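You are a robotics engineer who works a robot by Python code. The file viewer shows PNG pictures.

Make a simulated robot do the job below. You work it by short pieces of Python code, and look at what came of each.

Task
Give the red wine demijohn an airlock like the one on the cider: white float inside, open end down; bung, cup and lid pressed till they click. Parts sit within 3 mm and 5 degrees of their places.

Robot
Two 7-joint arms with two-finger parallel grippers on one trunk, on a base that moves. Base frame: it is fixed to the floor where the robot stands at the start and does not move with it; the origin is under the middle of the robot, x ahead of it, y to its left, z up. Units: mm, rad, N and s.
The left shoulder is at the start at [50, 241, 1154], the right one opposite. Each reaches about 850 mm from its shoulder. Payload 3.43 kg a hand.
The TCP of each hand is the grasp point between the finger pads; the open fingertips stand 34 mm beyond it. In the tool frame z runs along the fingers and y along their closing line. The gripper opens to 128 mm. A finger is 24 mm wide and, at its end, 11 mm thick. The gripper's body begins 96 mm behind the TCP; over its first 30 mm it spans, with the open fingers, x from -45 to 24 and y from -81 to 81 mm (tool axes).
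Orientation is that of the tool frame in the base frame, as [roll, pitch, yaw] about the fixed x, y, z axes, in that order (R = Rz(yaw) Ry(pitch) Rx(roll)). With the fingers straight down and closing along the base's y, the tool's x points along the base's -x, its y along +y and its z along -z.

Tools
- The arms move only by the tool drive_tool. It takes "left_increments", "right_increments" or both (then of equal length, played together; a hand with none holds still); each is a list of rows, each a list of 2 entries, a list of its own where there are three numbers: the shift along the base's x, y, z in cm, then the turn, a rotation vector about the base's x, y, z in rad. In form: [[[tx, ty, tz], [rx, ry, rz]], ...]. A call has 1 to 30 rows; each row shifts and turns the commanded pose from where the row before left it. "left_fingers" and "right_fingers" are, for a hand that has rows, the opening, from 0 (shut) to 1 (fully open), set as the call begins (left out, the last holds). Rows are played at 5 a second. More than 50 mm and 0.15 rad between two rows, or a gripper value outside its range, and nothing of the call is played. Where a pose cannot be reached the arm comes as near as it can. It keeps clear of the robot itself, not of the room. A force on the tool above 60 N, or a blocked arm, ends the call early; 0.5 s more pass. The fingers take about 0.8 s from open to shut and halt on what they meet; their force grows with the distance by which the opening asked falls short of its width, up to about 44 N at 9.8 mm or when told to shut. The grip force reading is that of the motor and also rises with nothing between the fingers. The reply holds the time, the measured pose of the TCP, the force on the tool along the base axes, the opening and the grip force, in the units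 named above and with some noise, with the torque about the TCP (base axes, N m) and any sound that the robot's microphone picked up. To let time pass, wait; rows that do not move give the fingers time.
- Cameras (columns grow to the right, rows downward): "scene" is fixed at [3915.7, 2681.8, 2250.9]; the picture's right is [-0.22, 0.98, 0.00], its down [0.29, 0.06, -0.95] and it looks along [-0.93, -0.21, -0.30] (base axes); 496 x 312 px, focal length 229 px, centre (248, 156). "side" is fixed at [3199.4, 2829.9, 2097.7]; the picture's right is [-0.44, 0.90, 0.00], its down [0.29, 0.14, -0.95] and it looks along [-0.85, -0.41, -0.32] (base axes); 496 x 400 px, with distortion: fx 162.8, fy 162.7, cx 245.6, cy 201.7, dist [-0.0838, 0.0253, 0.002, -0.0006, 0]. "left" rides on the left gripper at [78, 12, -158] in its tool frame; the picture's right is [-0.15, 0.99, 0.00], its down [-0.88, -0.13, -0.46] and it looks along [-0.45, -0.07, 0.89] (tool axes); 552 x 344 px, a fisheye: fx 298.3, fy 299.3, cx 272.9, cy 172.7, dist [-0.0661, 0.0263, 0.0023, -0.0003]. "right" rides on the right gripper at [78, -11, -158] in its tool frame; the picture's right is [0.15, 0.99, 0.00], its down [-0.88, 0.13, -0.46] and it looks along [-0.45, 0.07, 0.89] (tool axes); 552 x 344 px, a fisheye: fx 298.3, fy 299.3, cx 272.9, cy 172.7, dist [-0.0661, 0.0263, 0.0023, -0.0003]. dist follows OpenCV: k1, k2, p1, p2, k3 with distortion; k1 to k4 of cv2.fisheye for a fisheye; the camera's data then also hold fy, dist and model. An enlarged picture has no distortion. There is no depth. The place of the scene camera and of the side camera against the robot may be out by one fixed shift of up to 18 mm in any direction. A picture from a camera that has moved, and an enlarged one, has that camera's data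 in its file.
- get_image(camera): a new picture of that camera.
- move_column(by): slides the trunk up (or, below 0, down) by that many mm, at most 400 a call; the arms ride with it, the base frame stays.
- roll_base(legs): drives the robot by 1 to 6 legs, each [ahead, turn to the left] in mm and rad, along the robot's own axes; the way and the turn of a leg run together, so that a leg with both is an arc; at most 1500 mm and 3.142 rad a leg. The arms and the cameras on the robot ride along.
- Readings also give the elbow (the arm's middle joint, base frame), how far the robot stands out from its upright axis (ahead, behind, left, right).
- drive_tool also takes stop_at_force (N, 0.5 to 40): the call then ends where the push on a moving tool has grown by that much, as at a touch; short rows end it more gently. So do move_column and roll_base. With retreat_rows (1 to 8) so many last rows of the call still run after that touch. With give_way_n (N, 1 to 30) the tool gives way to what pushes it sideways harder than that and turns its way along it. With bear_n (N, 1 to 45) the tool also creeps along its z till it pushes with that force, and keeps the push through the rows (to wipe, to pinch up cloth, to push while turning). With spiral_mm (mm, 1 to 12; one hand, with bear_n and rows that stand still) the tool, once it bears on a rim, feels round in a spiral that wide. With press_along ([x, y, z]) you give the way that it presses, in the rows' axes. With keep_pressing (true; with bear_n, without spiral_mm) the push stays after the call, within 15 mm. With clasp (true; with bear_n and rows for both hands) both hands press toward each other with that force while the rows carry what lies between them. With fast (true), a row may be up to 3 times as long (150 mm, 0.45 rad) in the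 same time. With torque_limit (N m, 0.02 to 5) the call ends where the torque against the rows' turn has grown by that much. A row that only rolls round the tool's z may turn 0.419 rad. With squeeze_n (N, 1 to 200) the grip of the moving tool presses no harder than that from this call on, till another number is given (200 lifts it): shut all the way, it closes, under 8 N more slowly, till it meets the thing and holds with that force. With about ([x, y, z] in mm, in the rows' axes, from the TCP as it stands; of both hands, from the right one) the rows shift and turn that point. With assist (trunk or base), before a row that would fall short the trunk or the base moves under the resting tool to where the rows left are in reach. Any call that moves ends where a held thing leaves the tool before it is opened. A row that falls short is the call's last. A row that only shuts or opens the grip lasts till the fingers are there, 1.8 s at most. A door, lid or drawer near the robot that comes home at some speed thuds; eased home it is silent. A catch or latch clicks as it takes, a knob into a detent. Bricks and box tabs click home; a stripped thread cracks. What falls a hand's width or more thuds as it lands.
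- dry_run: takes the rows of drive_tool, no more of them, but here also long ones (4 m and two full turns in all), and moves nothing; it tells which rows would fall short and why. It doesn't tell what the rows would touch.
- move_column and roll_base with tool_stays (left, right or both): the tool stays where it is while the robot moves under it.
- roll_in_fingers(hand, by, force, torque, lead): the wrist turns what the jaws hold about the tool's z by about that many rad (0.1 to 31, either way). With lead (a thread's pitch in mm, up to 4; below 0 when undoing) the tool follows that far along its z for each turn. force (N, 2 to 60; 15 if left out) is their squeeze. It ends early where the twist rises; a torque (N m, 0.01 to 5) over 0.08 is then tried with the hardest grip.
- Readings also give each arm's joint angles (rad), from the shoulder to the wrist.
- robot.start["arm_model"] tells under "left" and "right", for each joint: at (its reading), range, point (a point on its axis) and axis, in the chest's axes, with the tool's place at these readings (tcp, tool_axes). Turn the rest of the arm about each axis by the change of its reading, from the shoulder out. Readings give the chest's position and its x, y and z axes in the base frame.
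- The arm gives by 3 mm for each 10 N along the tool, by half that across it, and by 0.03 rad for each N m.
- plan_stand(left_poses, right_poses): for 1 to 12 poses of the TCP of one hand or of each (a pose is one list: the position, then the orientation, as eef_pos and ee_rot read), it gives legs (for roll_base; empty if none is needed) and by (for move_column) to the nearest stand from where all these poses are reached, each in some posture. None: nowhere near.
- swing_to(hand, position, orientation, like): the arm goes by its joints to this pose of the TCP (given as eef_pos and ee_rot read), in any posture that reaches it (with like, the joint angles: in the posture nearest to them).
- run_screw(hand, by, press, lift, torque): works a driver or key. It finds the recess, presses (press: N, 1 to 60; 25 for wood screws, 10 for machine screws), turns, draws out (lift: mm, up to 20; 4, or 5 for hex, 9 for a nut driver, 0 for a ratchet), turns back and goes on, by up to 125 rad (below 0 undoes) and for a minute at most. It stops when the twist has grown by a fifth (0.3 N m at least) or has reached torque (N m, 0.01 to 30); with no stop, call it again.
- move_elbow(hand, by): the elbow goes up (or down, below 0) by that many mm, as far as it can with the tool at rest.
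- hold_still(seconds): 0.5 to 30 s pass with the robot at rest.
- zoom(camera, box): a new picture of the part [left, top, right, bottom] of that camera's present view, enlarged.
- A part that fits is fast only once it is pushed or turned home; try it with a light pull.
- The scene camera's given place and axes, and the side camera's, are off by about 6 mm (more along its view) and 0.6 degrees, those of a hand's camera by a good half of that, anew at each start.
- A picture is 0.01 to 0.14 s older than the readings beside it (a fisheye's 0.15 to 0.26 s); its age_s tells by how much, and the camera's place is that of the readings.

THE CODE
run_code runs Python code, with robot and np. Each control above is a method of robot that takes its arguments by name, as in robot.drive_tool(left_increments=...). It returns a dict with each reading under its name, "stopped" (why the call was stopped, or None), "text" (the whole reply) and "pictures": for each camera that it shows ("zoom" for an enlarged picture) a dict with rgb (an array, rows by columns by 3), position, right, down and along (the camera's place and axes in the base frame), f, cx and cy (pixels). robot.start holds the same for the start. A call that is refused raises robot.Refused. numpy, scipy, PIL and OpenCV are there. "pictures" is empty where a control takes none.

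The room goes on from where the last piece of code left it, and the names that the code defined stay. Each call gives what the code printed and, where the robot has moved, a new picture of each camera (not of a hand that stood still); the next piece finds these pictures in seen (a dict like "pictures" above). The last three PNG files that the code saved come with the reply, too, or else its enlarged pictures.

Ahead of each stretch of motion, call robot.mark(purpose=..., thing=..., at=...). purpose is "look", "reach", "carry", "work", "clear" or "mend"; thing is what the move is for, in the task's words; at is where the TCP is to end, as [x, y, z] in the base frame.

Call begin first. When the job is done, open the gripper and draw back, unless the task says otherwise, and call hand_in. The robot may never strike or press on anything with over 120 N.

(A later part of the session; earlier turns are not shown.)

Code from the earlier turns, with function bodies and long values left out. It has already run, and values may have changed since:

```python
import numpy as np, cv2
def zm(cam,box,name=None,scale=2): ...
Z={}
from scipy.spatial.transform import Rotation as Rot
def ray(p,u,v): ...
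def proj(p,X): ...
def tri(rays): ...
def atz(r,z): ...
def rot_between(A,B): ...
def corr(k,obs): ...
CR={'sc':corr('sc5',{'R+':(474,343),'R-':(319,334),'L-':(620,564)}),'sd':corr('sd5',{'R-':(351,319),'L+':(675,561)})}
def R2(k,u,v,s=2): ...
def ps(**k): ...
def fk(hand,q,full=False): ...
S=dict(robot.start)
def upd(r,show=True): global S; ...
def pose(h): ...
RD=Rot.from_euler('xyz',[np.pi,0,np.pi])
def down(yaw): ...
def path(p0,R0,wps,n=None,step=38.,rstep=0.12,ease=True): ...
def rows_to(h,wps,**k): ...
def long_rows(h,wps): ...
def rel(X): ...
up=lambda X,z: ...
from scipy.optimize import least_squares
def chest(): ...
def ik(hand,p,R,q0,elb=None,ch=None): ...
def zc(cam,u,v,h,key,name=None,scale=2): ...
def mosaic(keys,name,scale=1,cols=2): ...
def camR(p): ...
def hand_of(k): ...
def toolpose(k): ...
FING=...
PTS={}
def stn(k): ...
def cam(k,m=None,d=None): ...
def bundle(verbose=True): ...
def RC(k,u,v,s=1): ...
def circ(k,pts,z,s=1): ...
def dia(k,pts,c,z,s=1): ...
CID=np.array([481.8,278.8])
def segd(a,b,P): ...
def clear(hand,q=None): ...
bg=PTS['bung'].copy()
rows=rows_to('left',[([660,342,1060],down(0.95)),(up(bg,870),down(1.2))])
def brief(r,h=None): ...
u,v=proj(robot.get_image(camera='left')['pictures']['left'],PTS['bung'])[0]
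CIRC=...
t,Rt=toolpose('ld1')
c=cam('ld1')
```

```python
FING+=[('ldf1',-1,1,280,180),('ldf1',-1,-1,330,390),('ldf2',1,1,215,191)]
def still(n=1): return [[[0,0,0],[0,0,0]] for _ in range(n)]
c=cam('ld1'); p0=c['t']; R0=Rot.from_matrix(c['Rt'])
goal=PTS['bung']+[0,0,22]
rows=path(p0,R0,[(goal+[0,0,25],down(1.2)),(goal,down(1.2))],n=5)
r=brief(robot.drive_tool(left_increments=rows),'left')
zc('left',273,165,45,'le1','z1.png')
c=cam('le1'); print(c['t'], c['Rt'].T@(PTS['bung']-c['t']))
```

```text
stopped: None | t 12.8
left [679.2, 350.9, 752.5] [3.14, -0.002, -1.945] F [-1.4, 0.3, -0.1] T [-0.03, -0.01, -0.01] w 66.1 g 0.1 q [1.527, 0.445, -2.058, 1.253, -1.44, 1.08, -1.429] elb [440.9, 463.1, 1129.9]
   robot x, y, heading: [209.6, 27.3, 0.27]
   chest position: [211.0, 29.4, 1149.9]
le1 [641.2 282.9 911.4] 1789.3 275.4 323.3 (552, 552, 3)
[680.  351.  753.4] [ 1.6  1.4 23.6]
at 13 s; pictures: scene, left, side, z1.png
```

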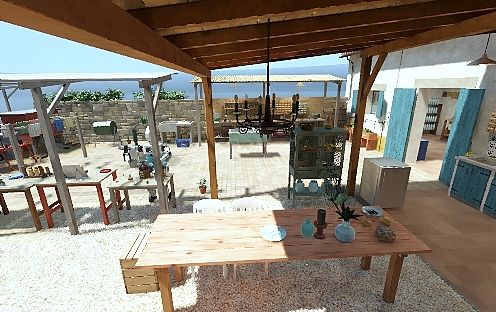

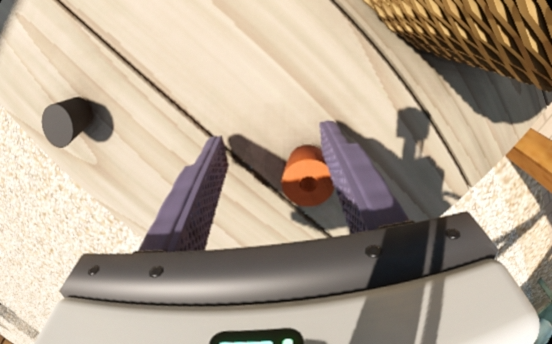

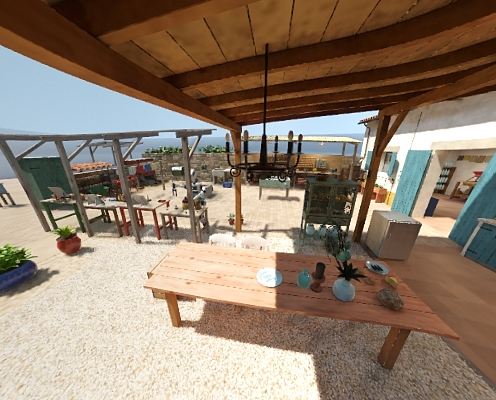

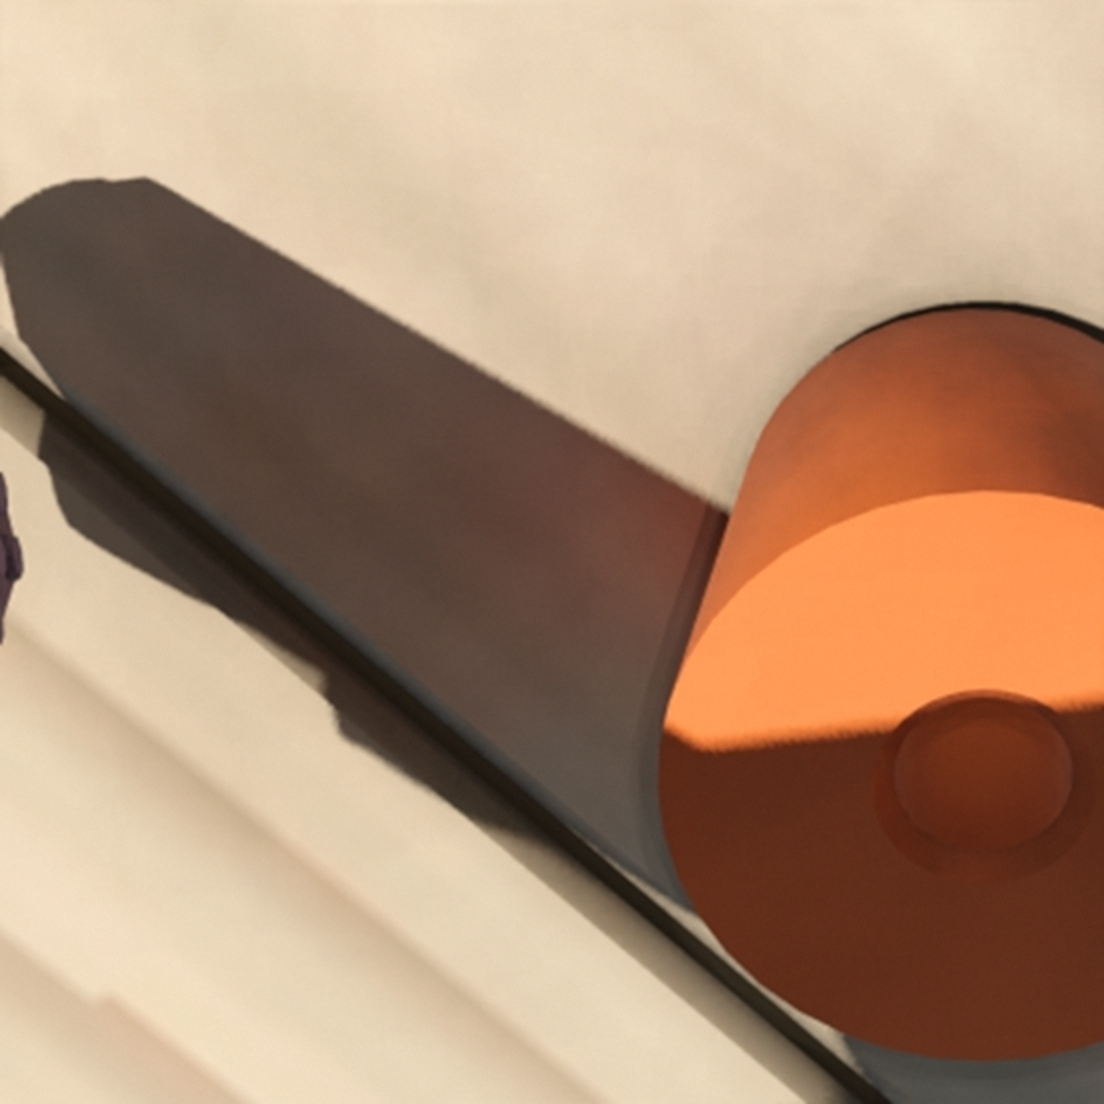

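```python
print({a:b for a,b in seen['left'].items() if a!='rgb'})
zc('left',305,178,40,'le2','z1.png'); zc('left',65,123,25,'le3','z2.png')
print('black before',circ('ld2',[(132,262),(222,160),(430,345),(330,444)],729.8),circ('lf1',[(122,140),(175,90),(243,150)],729.8))
print('bung now',circ('le1',[(659,785),(990,491),(985,1061),(750,585)],729.8,2))
print('gap before',[atz(RC('ld1',u,v,2),696) for u,v in[(0,503),(675,1100)]],'gap now',[atz(RC('le1',u,v,2),696) for u,v in[(0,355),(880,1100)]])
```

```text
{'position': array([641.2, 282.9, 911.4]), 'right': array([-0.9,  0.5,  0. ]), 'down': array([0.4, 0.8, 0.5]), 'along': array([ 0.2,  0.4, -0.9]), 'f': 298.3, 'cx': 272.9, 'cy': 172.7, 'fy': 299.3, 'dist': array([-0.1,  0. ,  0. , -0. ]), 'model': 'fisheye', 'age_s': 0.229}
le2 [641.2 282.9 911.4] 1995.0 53.3 239.1 (552, 552, 3)
le3 [641.2 282.9 911.4] 1563.6 1687.8 621.8 (552, 552, 3)
black before (array([813.9, 245.1]), 36.6, 0.04) (array([814.6, 245.1]), 36.72, 0.0)
bung now (array([671. , 385.3]), 37.56, 0.08)
gap before [array([716.6, 341.6, 696. ]), array([698.4, 405. , 696. ])] gap now [array([716.9, 344. , 696. ]), array([694.3, 423.2, 696. ])]
at 13 s; pictures: z1.png, z2.png
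```

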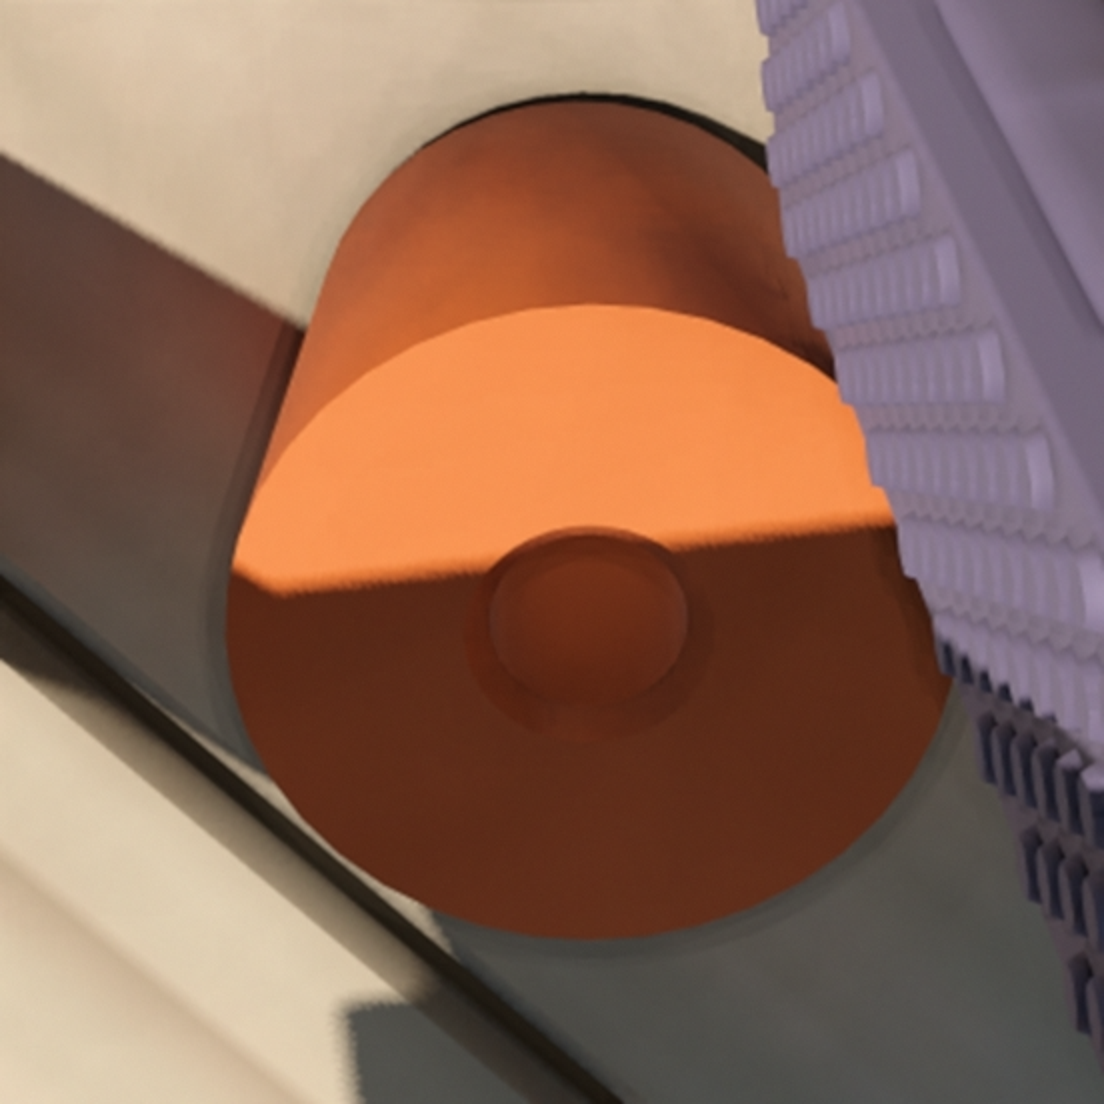

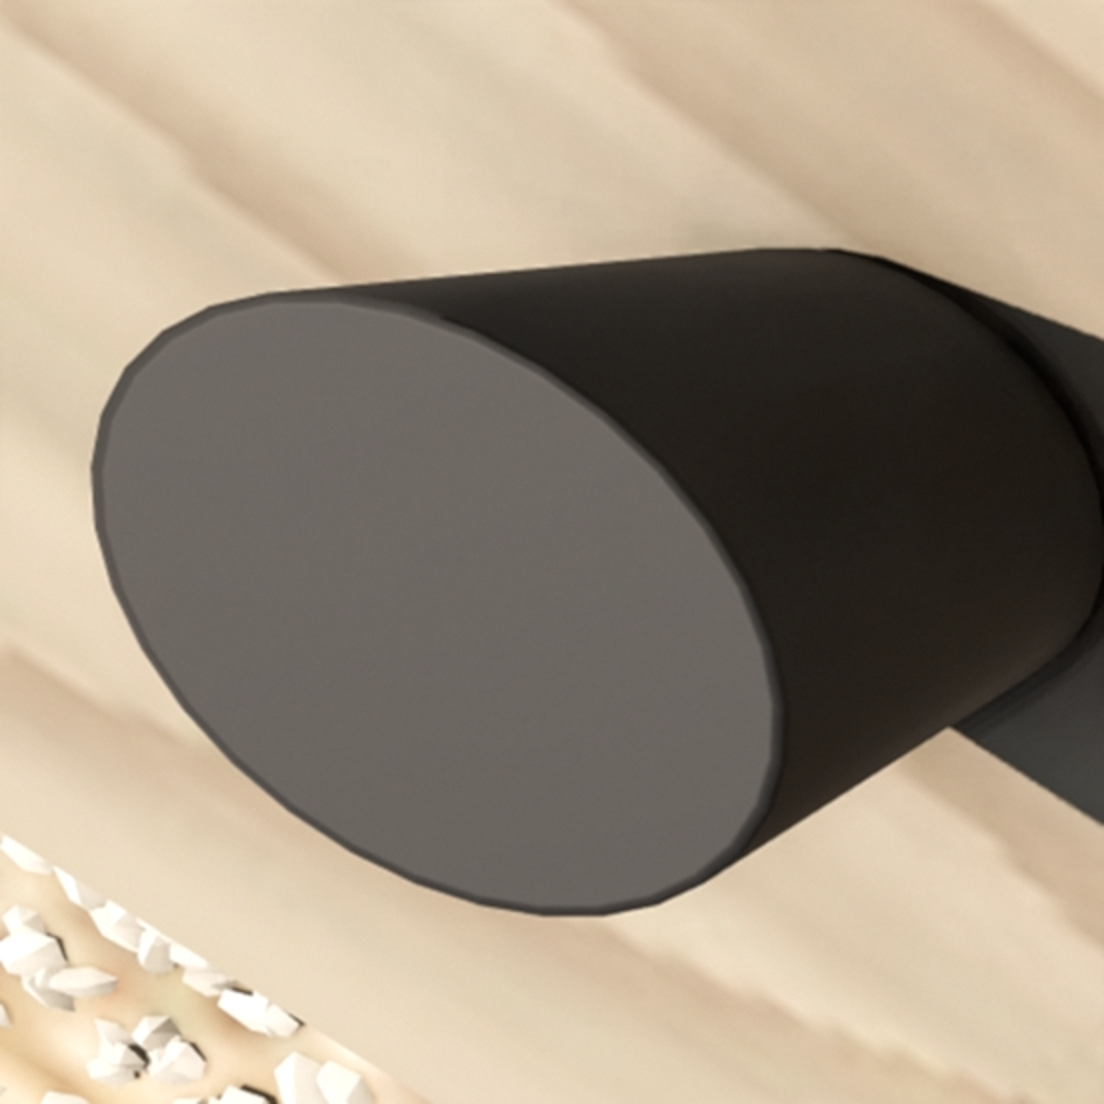

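```python
print('black now',circ('le3',[(91,470),(300,292),(786,720),(580,916)],729.8,2))
print('bung now',circ('le2',[(226,630),(595,303),(590,940),(950,680),(835,385)],729.8,2))
print(r['text'])
zc('left',273,172,170,'le4','z1.png')
Z['sd10']=zm('side',[186,195,214,217],'z2.png')
Z['sc10']=zm('scene',[140,165,180,191],'z3.png')
```

```text
black now (array([816.6, 244. ]), 37.28, 0.08)
bung now (array([671.1, 385.5]), 37.54, 0.21)
time_s: 12.8
left_eef_pos: [679.2, 350.9, 752.5]
left_ee_rot: [3.14, -0.002, -1.945]
left_ft_force: [-1.4, 0.3, -0.1]
left_ft_torque: [-0.03, -0.01, -0.01]
left_grip_width: 66.1
left_grasp_force: 0.1
left_joint angles: [1.527, 0.445, -2.058, 1.253, -1.44, 1.08, -1.429]
left_elbow: [440.9, 463.1, 1129.9]
right_eef_pos: [704.1, -172.8, 1050.4]
right_ee_rot: [-3.14, 0.002, 2.915]
right_ft_force: [0.2, 0.0, 0.2]
right_ft_torque: [0.0, -0.01, -0.04]
right_grip_width: 128.0
right_grasp_force: 0.1
right_joint angles: [2.054, 1.098, -1.735, 1.831, -1.29, 1.775, -1.901]
right_elbow: [532.3, -408.5, 1222.8]
left joints allow a turn about the tool's z of: [1.571, -4.538]
trunk travel left (down, up): [-324.0, 77.0]
robot x, y, heading: [209.6, 27.3, 0.27]
stands out: [605.0, 280.0, 433.0, 573.0]
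chest position: [211.0, 29.4, 1149.9]
chest axes: [[0.9634, 0.2679, 0.0], [-0.2679, 0.9634, 0.0], [0.0, 0.0, 1.0]]
le4 [641.2 282.9 911.4] 354.7 275.6 277.3 (552, 552, 3)
at 13 s; pictures: z1.png, z2.png, z3.png
```

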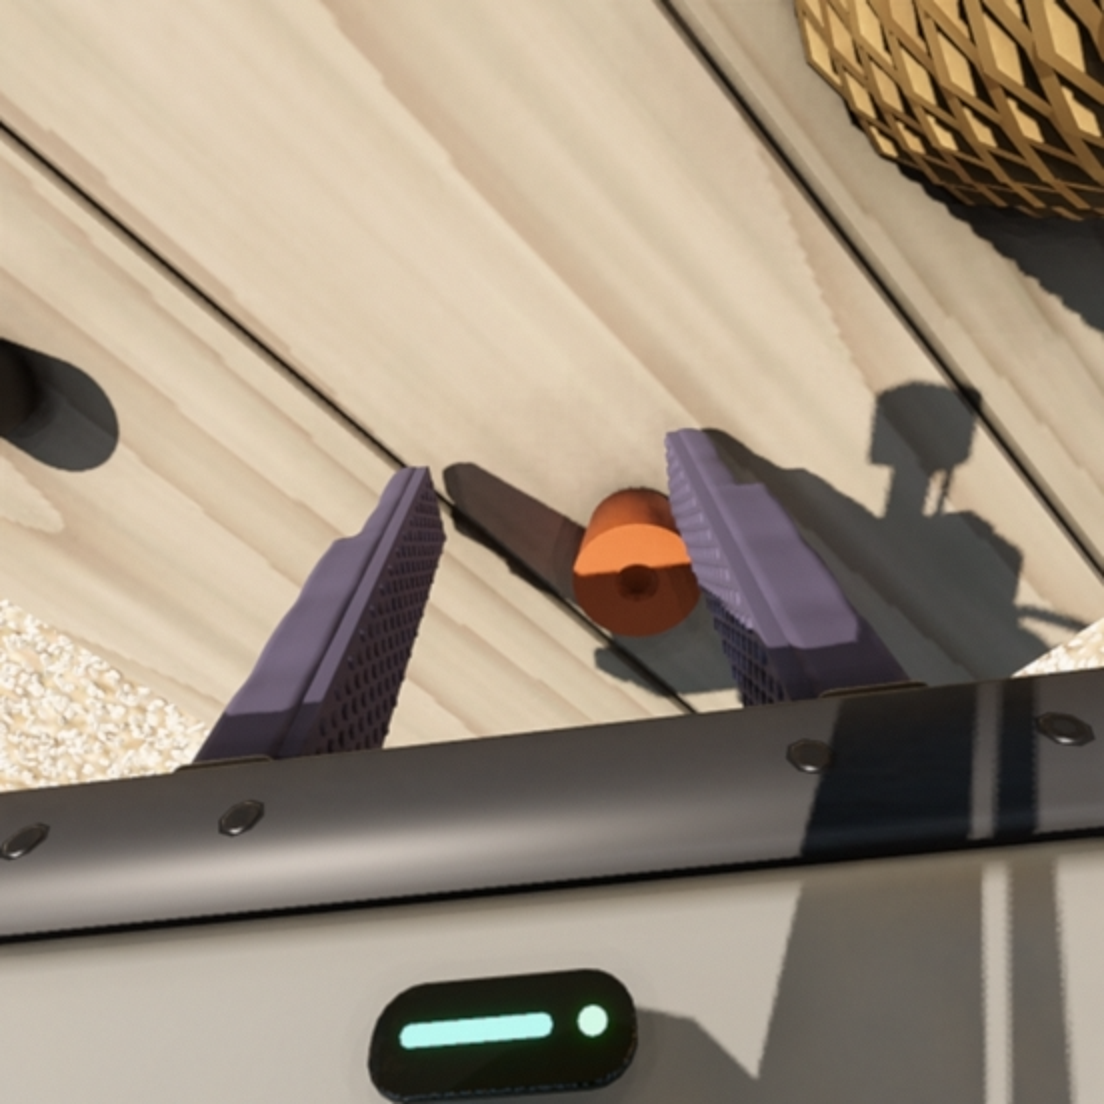

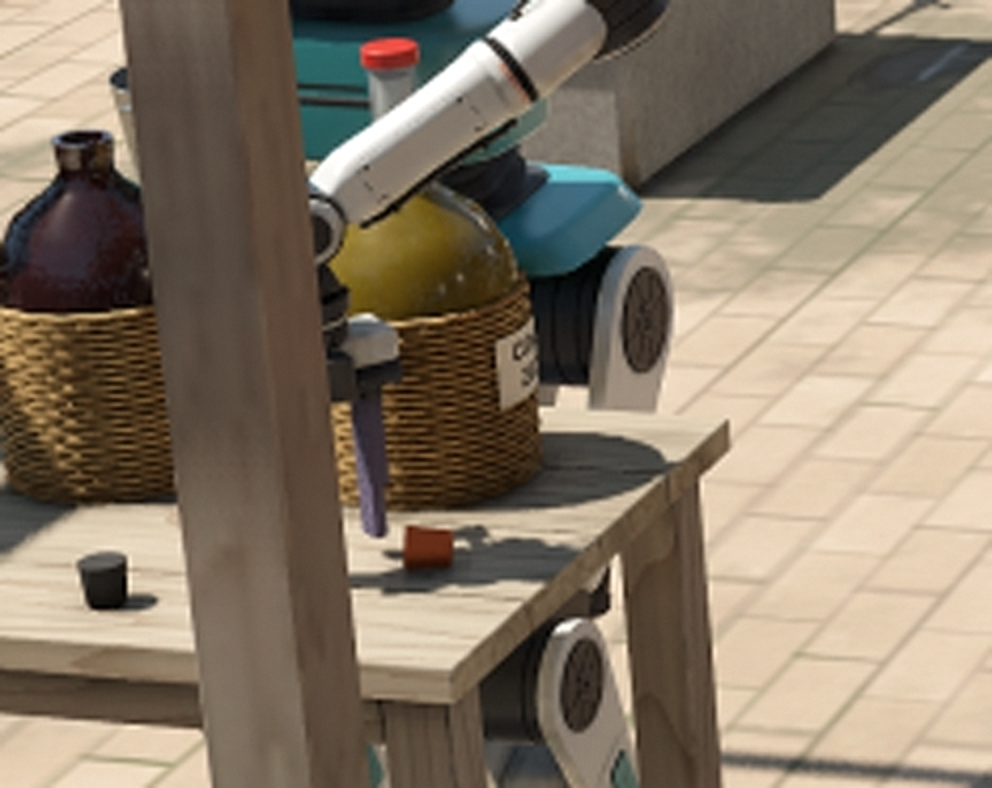

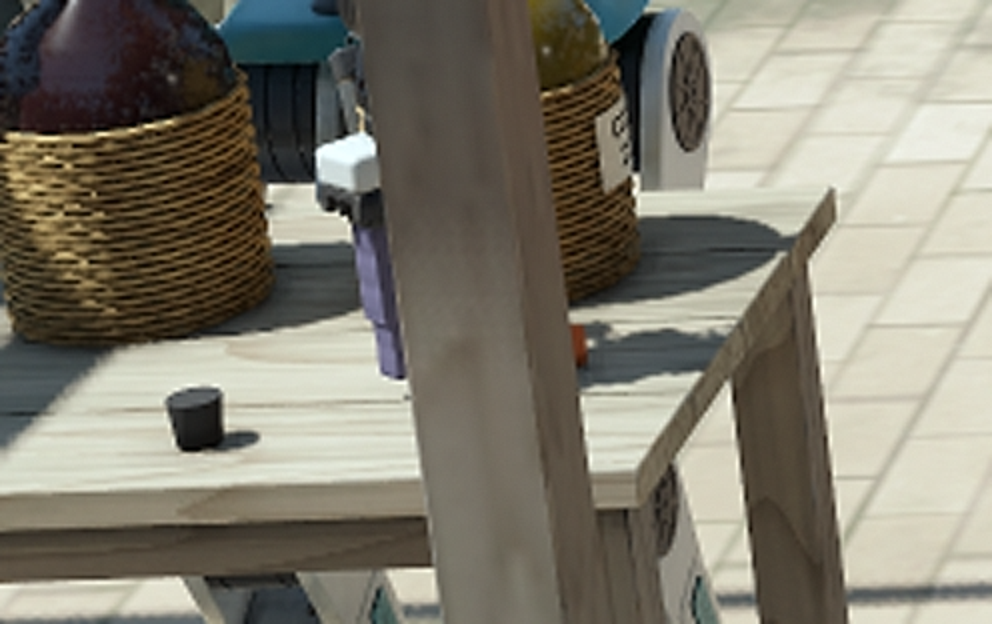

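```python
def projF(k,X):
    p=Z[k]; o=np.array(p['position']); return proj(p,o+CR[k[:2]].inv().apply(np.atleast_2d(X)-o))*2
print(projF('sd10',[[671,385,729.8],[671,385,696],[814,245,729.8],[814,245,696]]))
r=brief(robot.hold_still(seconds=1.0),'left')
zc('left',273,172,170,'le5','z1.png')
Z['sd11']=zm('side',[186,195,214,217],'z2.png')
zc('left',305,178,40,'le6','z3.png')
```

```text
[[370.1 535.4]
 [374.2 574.6]
 [103.6 567.8]
 [108.6 607.7]]
stopped: None | t 13.8
left [679.2, 351.1, 752.6] [3.14, -0.002, -1.945] F [-0.5, 0.5, 0.2] T [0.01, 0.0, 0.0] w 66.1 g 0.0 q [1.527, 0.447, -2.058, 1.255, -1.442, 1.079, -1.429] elb [441.4, 463.8, 1127.9]
   robot x, y, heading: [209.6, 27.3, 0.27]
   chest position: [211.0, 29.4, 1149.9]
le5 [641.  283.1 911.5] 354.7 275.6 277.3 (552, 552, 3)
le6 [641.  283.1 911.5] 1995.0 53.3 239.1 (552, 552, 3)
at 14 s; pictures: scene, side, z1.png, z2.png, z3.png
```

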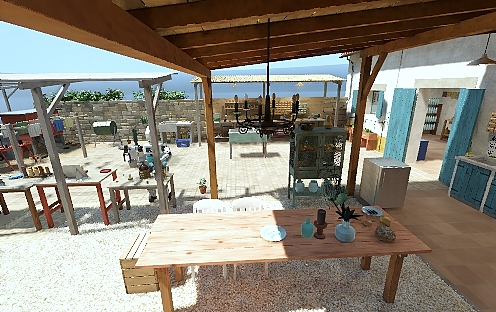

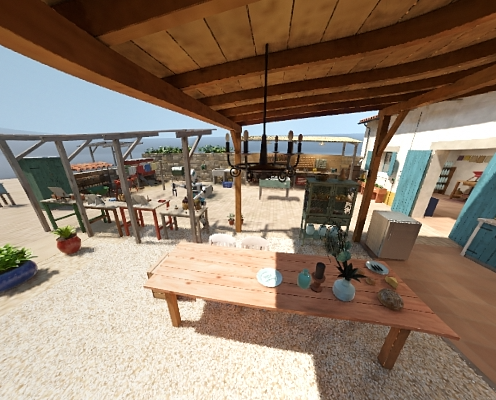

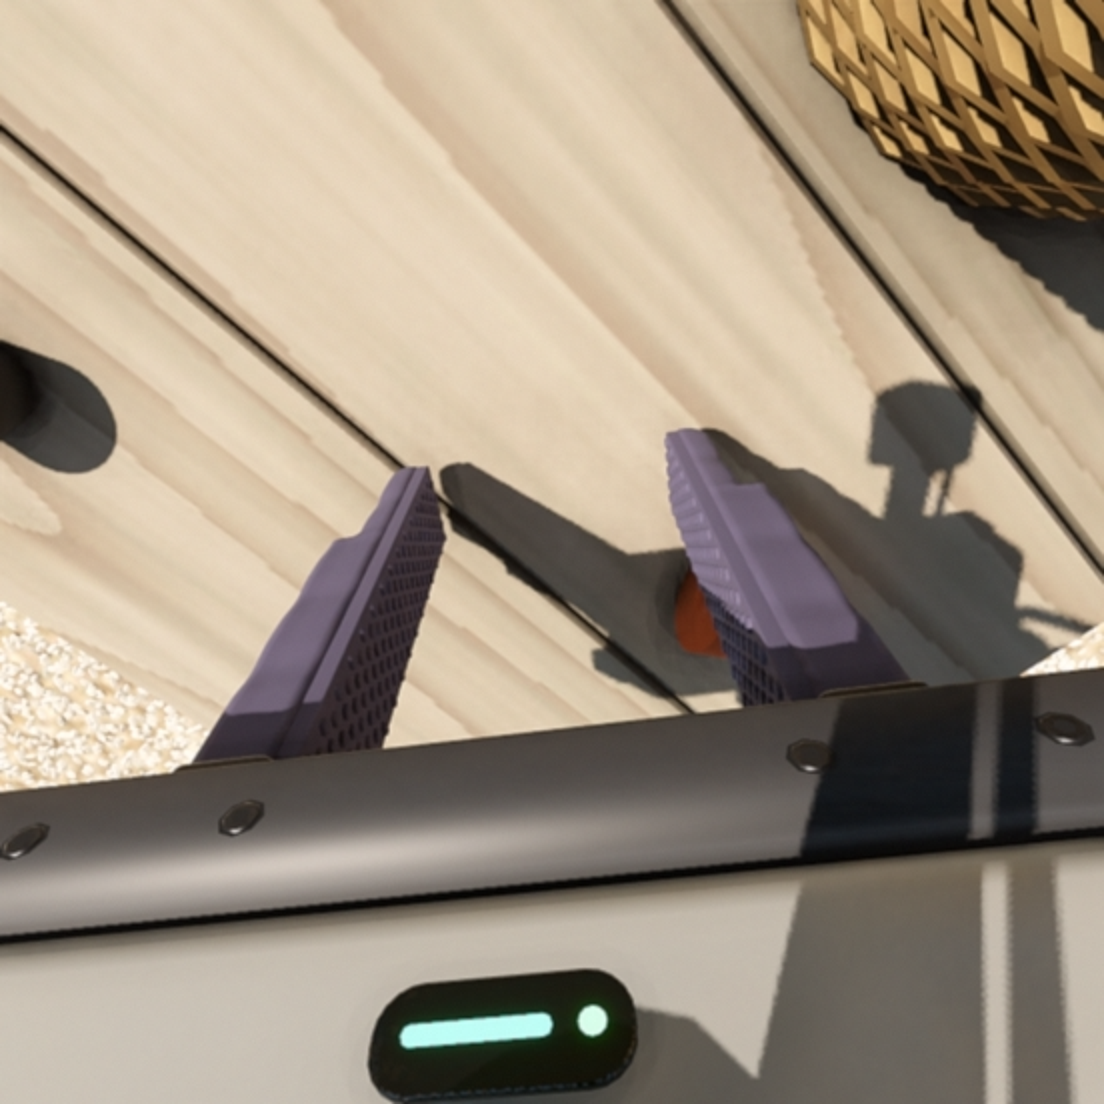

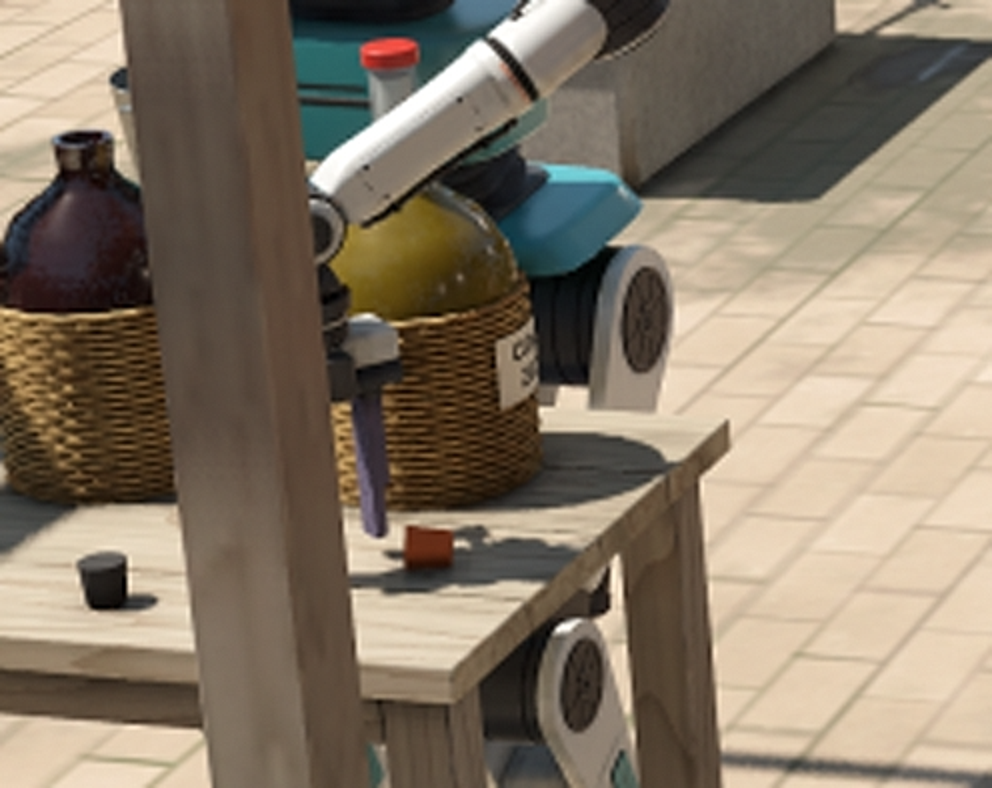

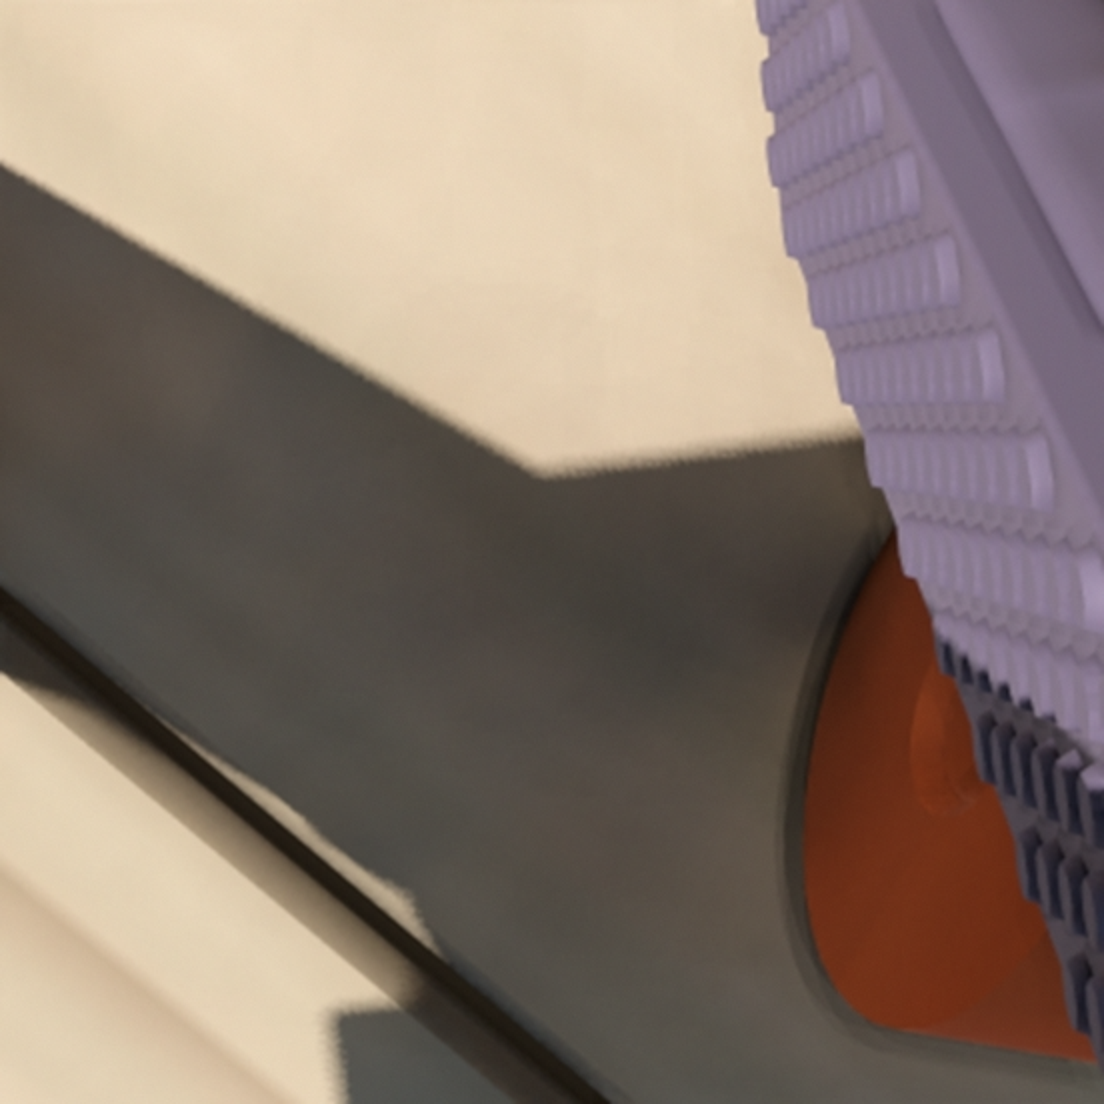

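```python
print('face centre',atz(RC('le6',965,735,2),714.3))
print('side view centre',atz(R2('sd11',429,547),712.5),'ends',atz(R2('sd11',405,546),714.3),atz(R2('sd11',453,548),710.5))
print(tri([RC('le6',965,735,2),R2('sd11',405,546)]))
def fit_cone(obs,x0,Rw=18.4,Rn=14.8,H=34.5,tz=696.):
    # lying bung: x0 = face centre x,y, azimuth of the axis (wide to narrow)
    ha=np.arctan((Rw-Rn)/H)
    def geo(x):
        a=np.array([np.cos(x[2])*np.cos(ha),np.sin(x[2])*np.cos(ha),-np.sin(ha)]); c=np.array([x[0],x[1],tz+Rw*np.cos(ha)])
        e1=np.array([-np.sin(x[2]),np.cos(x[2]),0]); e2=np.cross(a,e1); return c,a,e1,e2
    ph=np.linspace(0,2*np.pi,360)[:,None]
    def f(x):
        c,a,e1,e2=geo(x); ring=np.cos(ph)*e1+np.sin(ph)*e2; e=[]
        for k,kind,pts in obs:
            C=cam(k)
            if kind=='sil':
                Q=np.vstack([proj(C,c+Rw*ring),proj(C,c+H*a+Rn*ring)]).astype(np.float32); hull=cv2.convexHull(Q)
            else:
                hull=cv2.convexHull(proj(C,c+(Rw if kind=='face' else 6.25)*ring).astype(np.float32))
            e+=[cv2.pointPolygonTest(hull,(float(u),float(v)),True) for u,v in pts]
        return np.array(e)
    s=least_squares(f,x0,diff_step=None,x_scale=[1,1,.05],jac=lambda x:np.array([(f(x+d)-f(x-d))/(2*d.sum()) for d in np.diag([.1,.1,.005])]).T)
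    return s.x,np.round(s.fun,1),geo(s.x)
h2=lambda L:[(u/2,v/2) for u,v in L]
x,res,g=fit_cone([('le6','face',h2([(895,528),(835,630),(805,800),(815,940),(865,1018)])),('le6','sil',h2([(960,1037),(1090,1060)])),('le6','bore',h2([(910,745),(935,672),(950,815)]))],[665,420,1.9])
print(np.round(x,3).tolist(),res,g[0],g[1])
```

```text
face centre [657.8 410.5 714.3]
side view centre [637.1 413.3 712.5] ends [647.3 397.9 714.3] [626.6 428.5 710.5]
(array([657.3, 407.2, 719.6]), [0.1, 0.1])
[656.877, 409.069, 2.228] [ 0.1 -4.3  0.9  0.8 -1.   0.2  0.  -0.1  2.9  0.3] [656.9 409.1 714.3] [-0.6  0.8 -0.1]
at 14 s; pictures: none, as the robot has not moved
```

```python
def tool(psi,tau): return Rot.from_rotvec([0,0,psi])*Rot.from_rotvec([0,-tau,0])*RD
np.set_printoptions(precision=2)
face=g[0].copy(); az=x[2]; NK=PTS['neck'].copy()
for al in(0.26,0.35,0.44):
    Rg=tool(az,al); pg=face-Rg.apply([-1,0,24])
    for el in(1080,1130,1180):
        q,e,E=ik('left',pg,Rg,S['left_joint angles'],elb=el); print('grasp',al,q,round(e,1),E,clear('left',q))
al=0.3
for psi in(0.6,0.8,1.05,1.3):
    Ri=tool(psi,-(np.pi/2-0.104-al)); pi_=NK+[0,0,16]-Ri.apply([-1,0,24])
    for el in(1150,1220,1280):
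        q,e,E=ik('left',pi_,Ri,S['left_joint angles'],elb=el); print('ins',psi,q,round(e,1),E,clear('left',q))
```

```text
grasp 0.26 [ 1.35  0.41 -1.82  1.09 -1.72  1.41 -0.44] 0.0 [ 438.7   454.27 1080.52] {'cider': [169, 149, 228], 'wine': [428, 340, 340]}
grasp 0.26 [ 1.55  0.32 -2.24  1.09 -1.38  1.2  -0.45] 0.0 [ 459.75  435.69 1129.89] {'cider': [159, 142, 228], 'wine': [414, 340, 340]}
grasp 0.26 [ 1.67  0.19 -2.57  1.09 -1.05  1.03 -0.52] 0.0 [ 476.58  404.77 1162.52] {'cider': [147, 131, 228], 'wine': [393, 337, 340]}
grasp 0.35 [ 1.36  0.33 -1.88  1.   -1.71  1.46 -0.45] 0.0 [ 453.74  431.71 1080.52] {'cider': [147, 134, 234], 'wine': [410, 328, 328]}
grasp 0.35 [ 1.55  0.22 -2.34  1.   -1.29  1.24 -0.46] 0.0 [ 474.9   407.44 1129.7 ] {'cider': [134, 124, 234], 'wine': [390, 326, 328]}
grasp 0.35 [ 1.62  0.13 -2.57  1.   -1.06  1.13 -0.51] 0.1 [ 484.82  385.82 1149.66] {'cider': [126, 116, 234], 'wine': [373, 322, 328]}
grasp 0.44 [ 1.37  0.23 -1.96  0.88 -1.66  1.5  -0.46] 0.0 [ 468.05  405.08 1080.47] {'cider': [121, 116, 242], 'wine': [386, 315, 318]}
grasp 0.44 [ 1.56  0.08 -2.51  0.88 -1.13  1.26 -0.51] 0.0 [ 489.38  370.77 1129.08] {'cider': [104, 100, 242], 'wine': [355, 309, 318]}
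grasp 0.44 [ 1.57  0.06 -2.57  0.88 -1.08  1.23 -0.52] 0.1 [ 491.11  366.1  1133.03] {'cider': [103, 98, 242], 'wine': [351, 307, 318]}
ins 0.6 [ 1.59 -0.22 -1.94  0.51 -0.2   1.99 -1.97] 0.0 [ 505.18  273.66 1147.89] {'cider': [77, 81, 261], 'wine': [264, 203, 22]}
ins 0.6 [ 1.73 -0.32 -2.57  0.52  0.38  2.   -2.16] 0.3 [ 502.84  249.45 1178.13] {'cider': [108, 113, 261], 'wine': [255, 197, 22]}
ins 0.6 [ 1.73 -0.32 -2.57  0.53  0.38  2.   -2.16] 0.6 [ 502.75  250.26 1179.74] {'cider': [109, 114, 261], 'wine': [256, 197, 22]}
ins 0.8 [ 1.58  0.05 -1.77  0.92 -0.3   1.68 -1.79] 0.0 [ 495.13  353.59 1149.26] {'cider': [104, 103, 246], 'wine': [341, 235, 22]}
ins 0.8 [ 1.84 -0.1  -2.39  0.92  0.29  1.68 -2.09] 0.0 [ 495.46  313.56 1216.82] {'cider': [142, 140, 246], 'wine': [328, 231, 22]}
ins 0.8 [ 1.89 -0.17 -2.57  0.92  0.46  1.71 -2.18] 0.2 [ 493.94  293.97 1230.62] {'cider': [151, 149, 246], 'wine': [319, 228, 22]}
ins 1.05 [ 1.58  0.28 -1.73  1.27 -0.33  1.33 -1.63] 0.0 [ 468.7   421.25 1149.48] {'cider': [154, 123, 213], 'wine': [405, 241, 22]}
ins 1.05 [ 1.83  0.19 -2.16  1.27  0.11  1.3  -1.91] 0.0 [ 472.89  394.87 1218.45] {'cider': [175, 144, 213], 'wine': [400, 241, 22]}
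ins 1.05 [ 2.03 -0.01 -2.57  1.27  0.55  1.4  -2.19] 0.0 [ 473.63  337.3  1271.37] {'cider': [192, 159, 213], 'wine': [379, 241, 22]}
ins 1.3 [ 1.58  0.47 -1.72  1.58 -0.38  1.   -1.48] 0.0 [ 436.17  470.41 1149.53] {'cider': [194, 119, 168], 'wine': [441, 241, 22]}
ins 1.3 [ 1.84  0.39 -2.09  1.58  0.05  0.96 -1.79] 0.0 [ 442.33  449.44 1218.68] {'cider': [208, 131, 168], 'wine': [439, 241, 22]}
ins 1.3 [ 2.05  0.22 -2.42  1.58  0.48  1.03 -2.1 ] 0.0 [ 446.93  403.62 1277.59] {'cider': [219, 141, 168], 'wine': [428, 241, 22]}
at 14 s; pictures: none, as the robot has not moved
```

```python
def tp(k):
    c=cam(k); return c['t'],Rot.from_matrix(c['Rt'])
al=0.26; Rg=tool(az,al); pg=face-Rg.apply([-1,0,24]); ph_=pg-Rg.apply([0,0,45])
p0,R0=tp('le6')
rows=path(p0,R0,[(p0+[-2,8,32],tool(1.35,0.04)),(ph_,Rg)])
print(len(rows),pg,ph_,robot.dry_run(left_increments=rows)['text'])
robot.mark(purpose='mend',thing='orange bung',at=list(map(float,pg)))
r=brief(robot.drive_tool(left_increments=rows+still(1)),'left'); print(clear('left'))
u,v=proj(robot.get_image(camera='left')['pictures']['left'],face+g[1]*15)[0]
zc('left',u,v,42,'lg1','z1.png')
```

```text
11 [661.24 403.42 737.24] [668.3  394.26 780.72] every row is in reach
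stopped: None | t 16.5
left [668.0, 394.0, 778.5] [3.141, 0.263, -0.91] F [-0.4, 0.0, 0.1] T [0.0, 0.04, 0.01] w 66.1 g 0.1 q [1.587, 0.346, -2.149, 1.131, -1.412, 1.304, -0.428] elb [455.0, 441.8, 1147.4]
   robot x, y, heading: [209.6, 27.3, 0.27]
   chest position: [210.8, 29.0, 1153.0]
{'cider': [169, 145, 228], 'wine': [420, 333, 333]}
lg1 [730.  295.8 911.2] 1901.3 259.8 455.0 (552, 552, 3)
at 17 s; pictures: scene, left, side, z1.png
```

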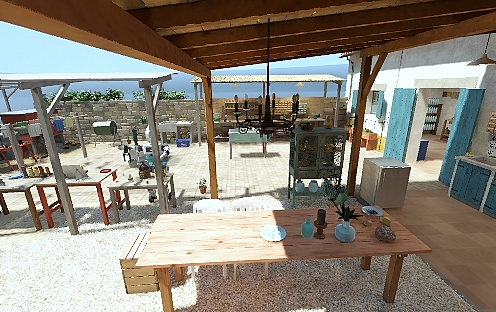

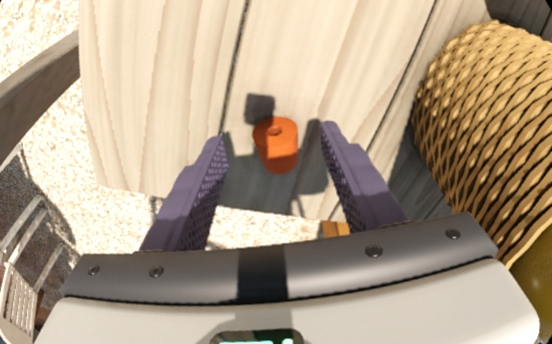

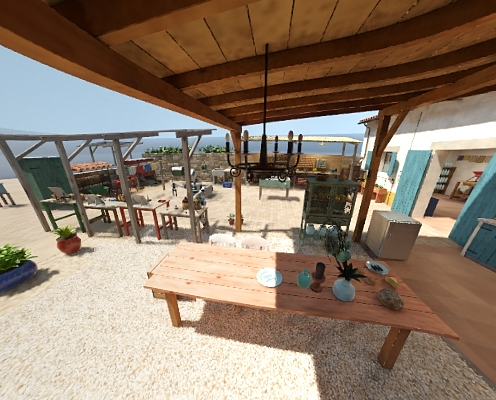

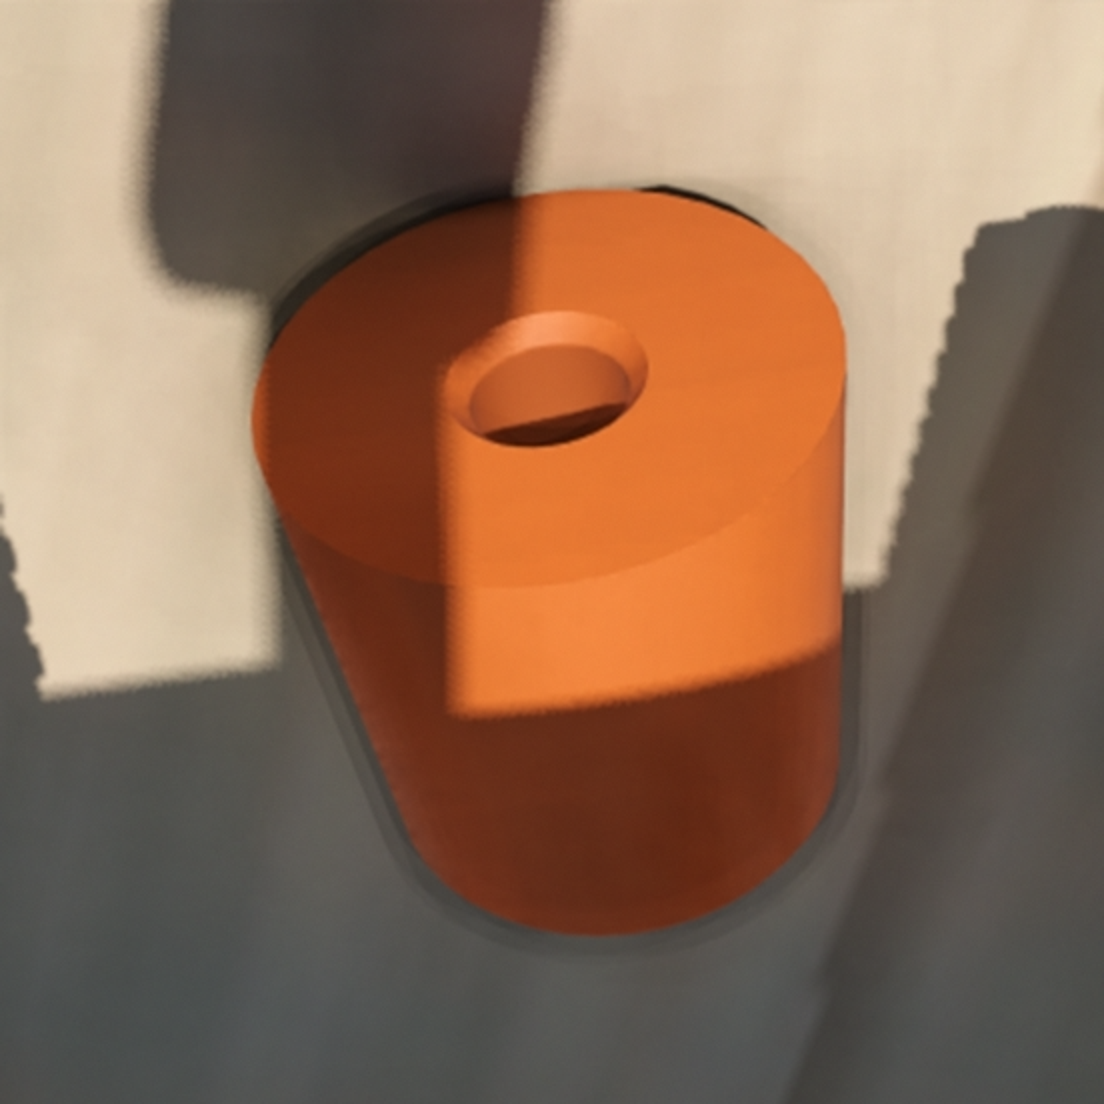

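```python
PH=np.linspace(0,2*np.pi,240,endpoint=False)[:,None]
def basis(a):
    a=np.array(a,float);a/=np.linalg.norm(a); e1=np.cross(a,[0,1.,0] if abs(a[1])<.7 else [1.,0,0]); e1/=np.linalg.norm(e1); return a,e1,np.cross(a,e1)
def ringpts(c,a,R):
    a,e1,e2=basis(a); return c+R*(np.cos(PH)*e1+np.sin(PH)*e2)
def hulld(Q,pts):
    from scipy.spatial import ConvexHull
    E=ConvexHull(Q).equations; P=np.array(pts,float); return (P@E[:,:2].T+E[:,2]).max(1)
def fit_rings(obs,c0,a0,prior=None,extra0=()):
    # obs: (camera dict, function(extra)->[(offset along axis,radius),...], points); the outline of those rings is fitted
    a0,e1,e2=basis(a0)
    def un(x): a=a0+x[3]*e1+x[4]*e2; return x[:3],a/np.linalg.norm(a),x[5:]
    def f(x):
        c,a,ex=un(x); e=[]
        for C,rings,pts in obs:
            rr=rings(ex) if callable(rings) else rings
            e.append(hulld(np.vstack([proj(C,ringpts(c+o*a,a,R)) for o,R in rr]),pts))
        if prior: e.append(np.array(prior(c,a,ex),float))
        return np.concatenate(e)
    s=least_squares(f,np.r_[c0,0,0,extra0],x_scale='jac',diff_step=None)
    J=s.jac; sd=np.sqrt(np.diag(np.linalg.pinv(J.T@J)))
    return (*un(s.x),s.fun,sd)
C=cam('lg1')
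facep=h2([(252,420),(275,342),(350,262),(450,210),(590,190),(720,208),(810,270),(846,360),(775,487),(650,560),(520,586),(380,570)])
silp=h2([(300,565),(360,715),(420,855),(480,905),(600,936),(720,912),(800,852),(838,760),(842,560)])
borep=h2([(567,311),(648,368),(530,447),(445,392)])
c,a,ex,res,sd=fit_rings([(C,[(0,18.4)],facep),(C,lambda e:[(0,18.4),(e[0],e[1])],silp),(C,lambda e:[(0,e[2])],borep)],face,g[1],extra0=[34.5,14.8,6.2])
print(c,a,ex,res,sd); print('az',np.arctan2(a[1],a[0]),'table z',c[2]-18.3)
print('in tool',C['Rt'].T@(c-C['t']),C['Rt'].T@a)
```

```text
[655.11 409.33 714.96] [-0.62  0.78 -0.11] [35.37 14.98  6.3 ] [-0.18 -0.08  0.55  1.32 -1.02 -0.06 -1.29  0.87 -0.58 -0.42 -0.33  0.66  0.16  0.83  0.24 -2.08 -0.21  1.36  0.44 -0.4   0.22 -0.2   0.48  0.01 -0.36] [0.26 0.38 0.68 0.01 0.   0.28 0.14 0.07]
az 2.2433453740967844 table z 696.6575670936056
in tool [-1.85  1.16 66.98] [-0.93  0.01  0.36]
at 17 s; pictures: none, as the robot has not moved
```

```python
face=c.copy(); az=float(np.arctan2(a[1],a[0])); Rg=tool(az,al); pg=face-Rg.apply([-1,0,24])
p0,R0=tp('lg1')
r=brief(robot.drive_tool(left_increments=path(p0,R0,[(pg,Rg)],n=4)+still(1)),'left')
zc('left',278,165,48,'lh1','z1.png'); C=cam('lh1'); print('face in tool',C['Rt'].T@(face-C['t']),2*proj(C,face))
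```

```text
stopped: None | t 17.7
left [659.4, 400.1, 739.4] [-3.141, 0.263, -0.901] F [0.3, -0.7, 0.3] T [-0.02, 0.01, 0.0] w 66.1 g 0.0 q [1.508, 0.346, -2.166, 1.094, -1.443, 1.239, -0.426] elb [454.2, 439.2, 1125.3]
   robot x, y, heading: [209.6, 27.3, 0.27]
   chest position: [210.9, 29.0, 1153.0]
lh1 [719.7 304.1 871.8] 1671.1 245.8 321.0 (552, 552, 3)
face in tool [ 0.18 -2.91 25.45] [[444.65 384.15]]
at 18 s; pictures: scene, left, side, z1.png
```

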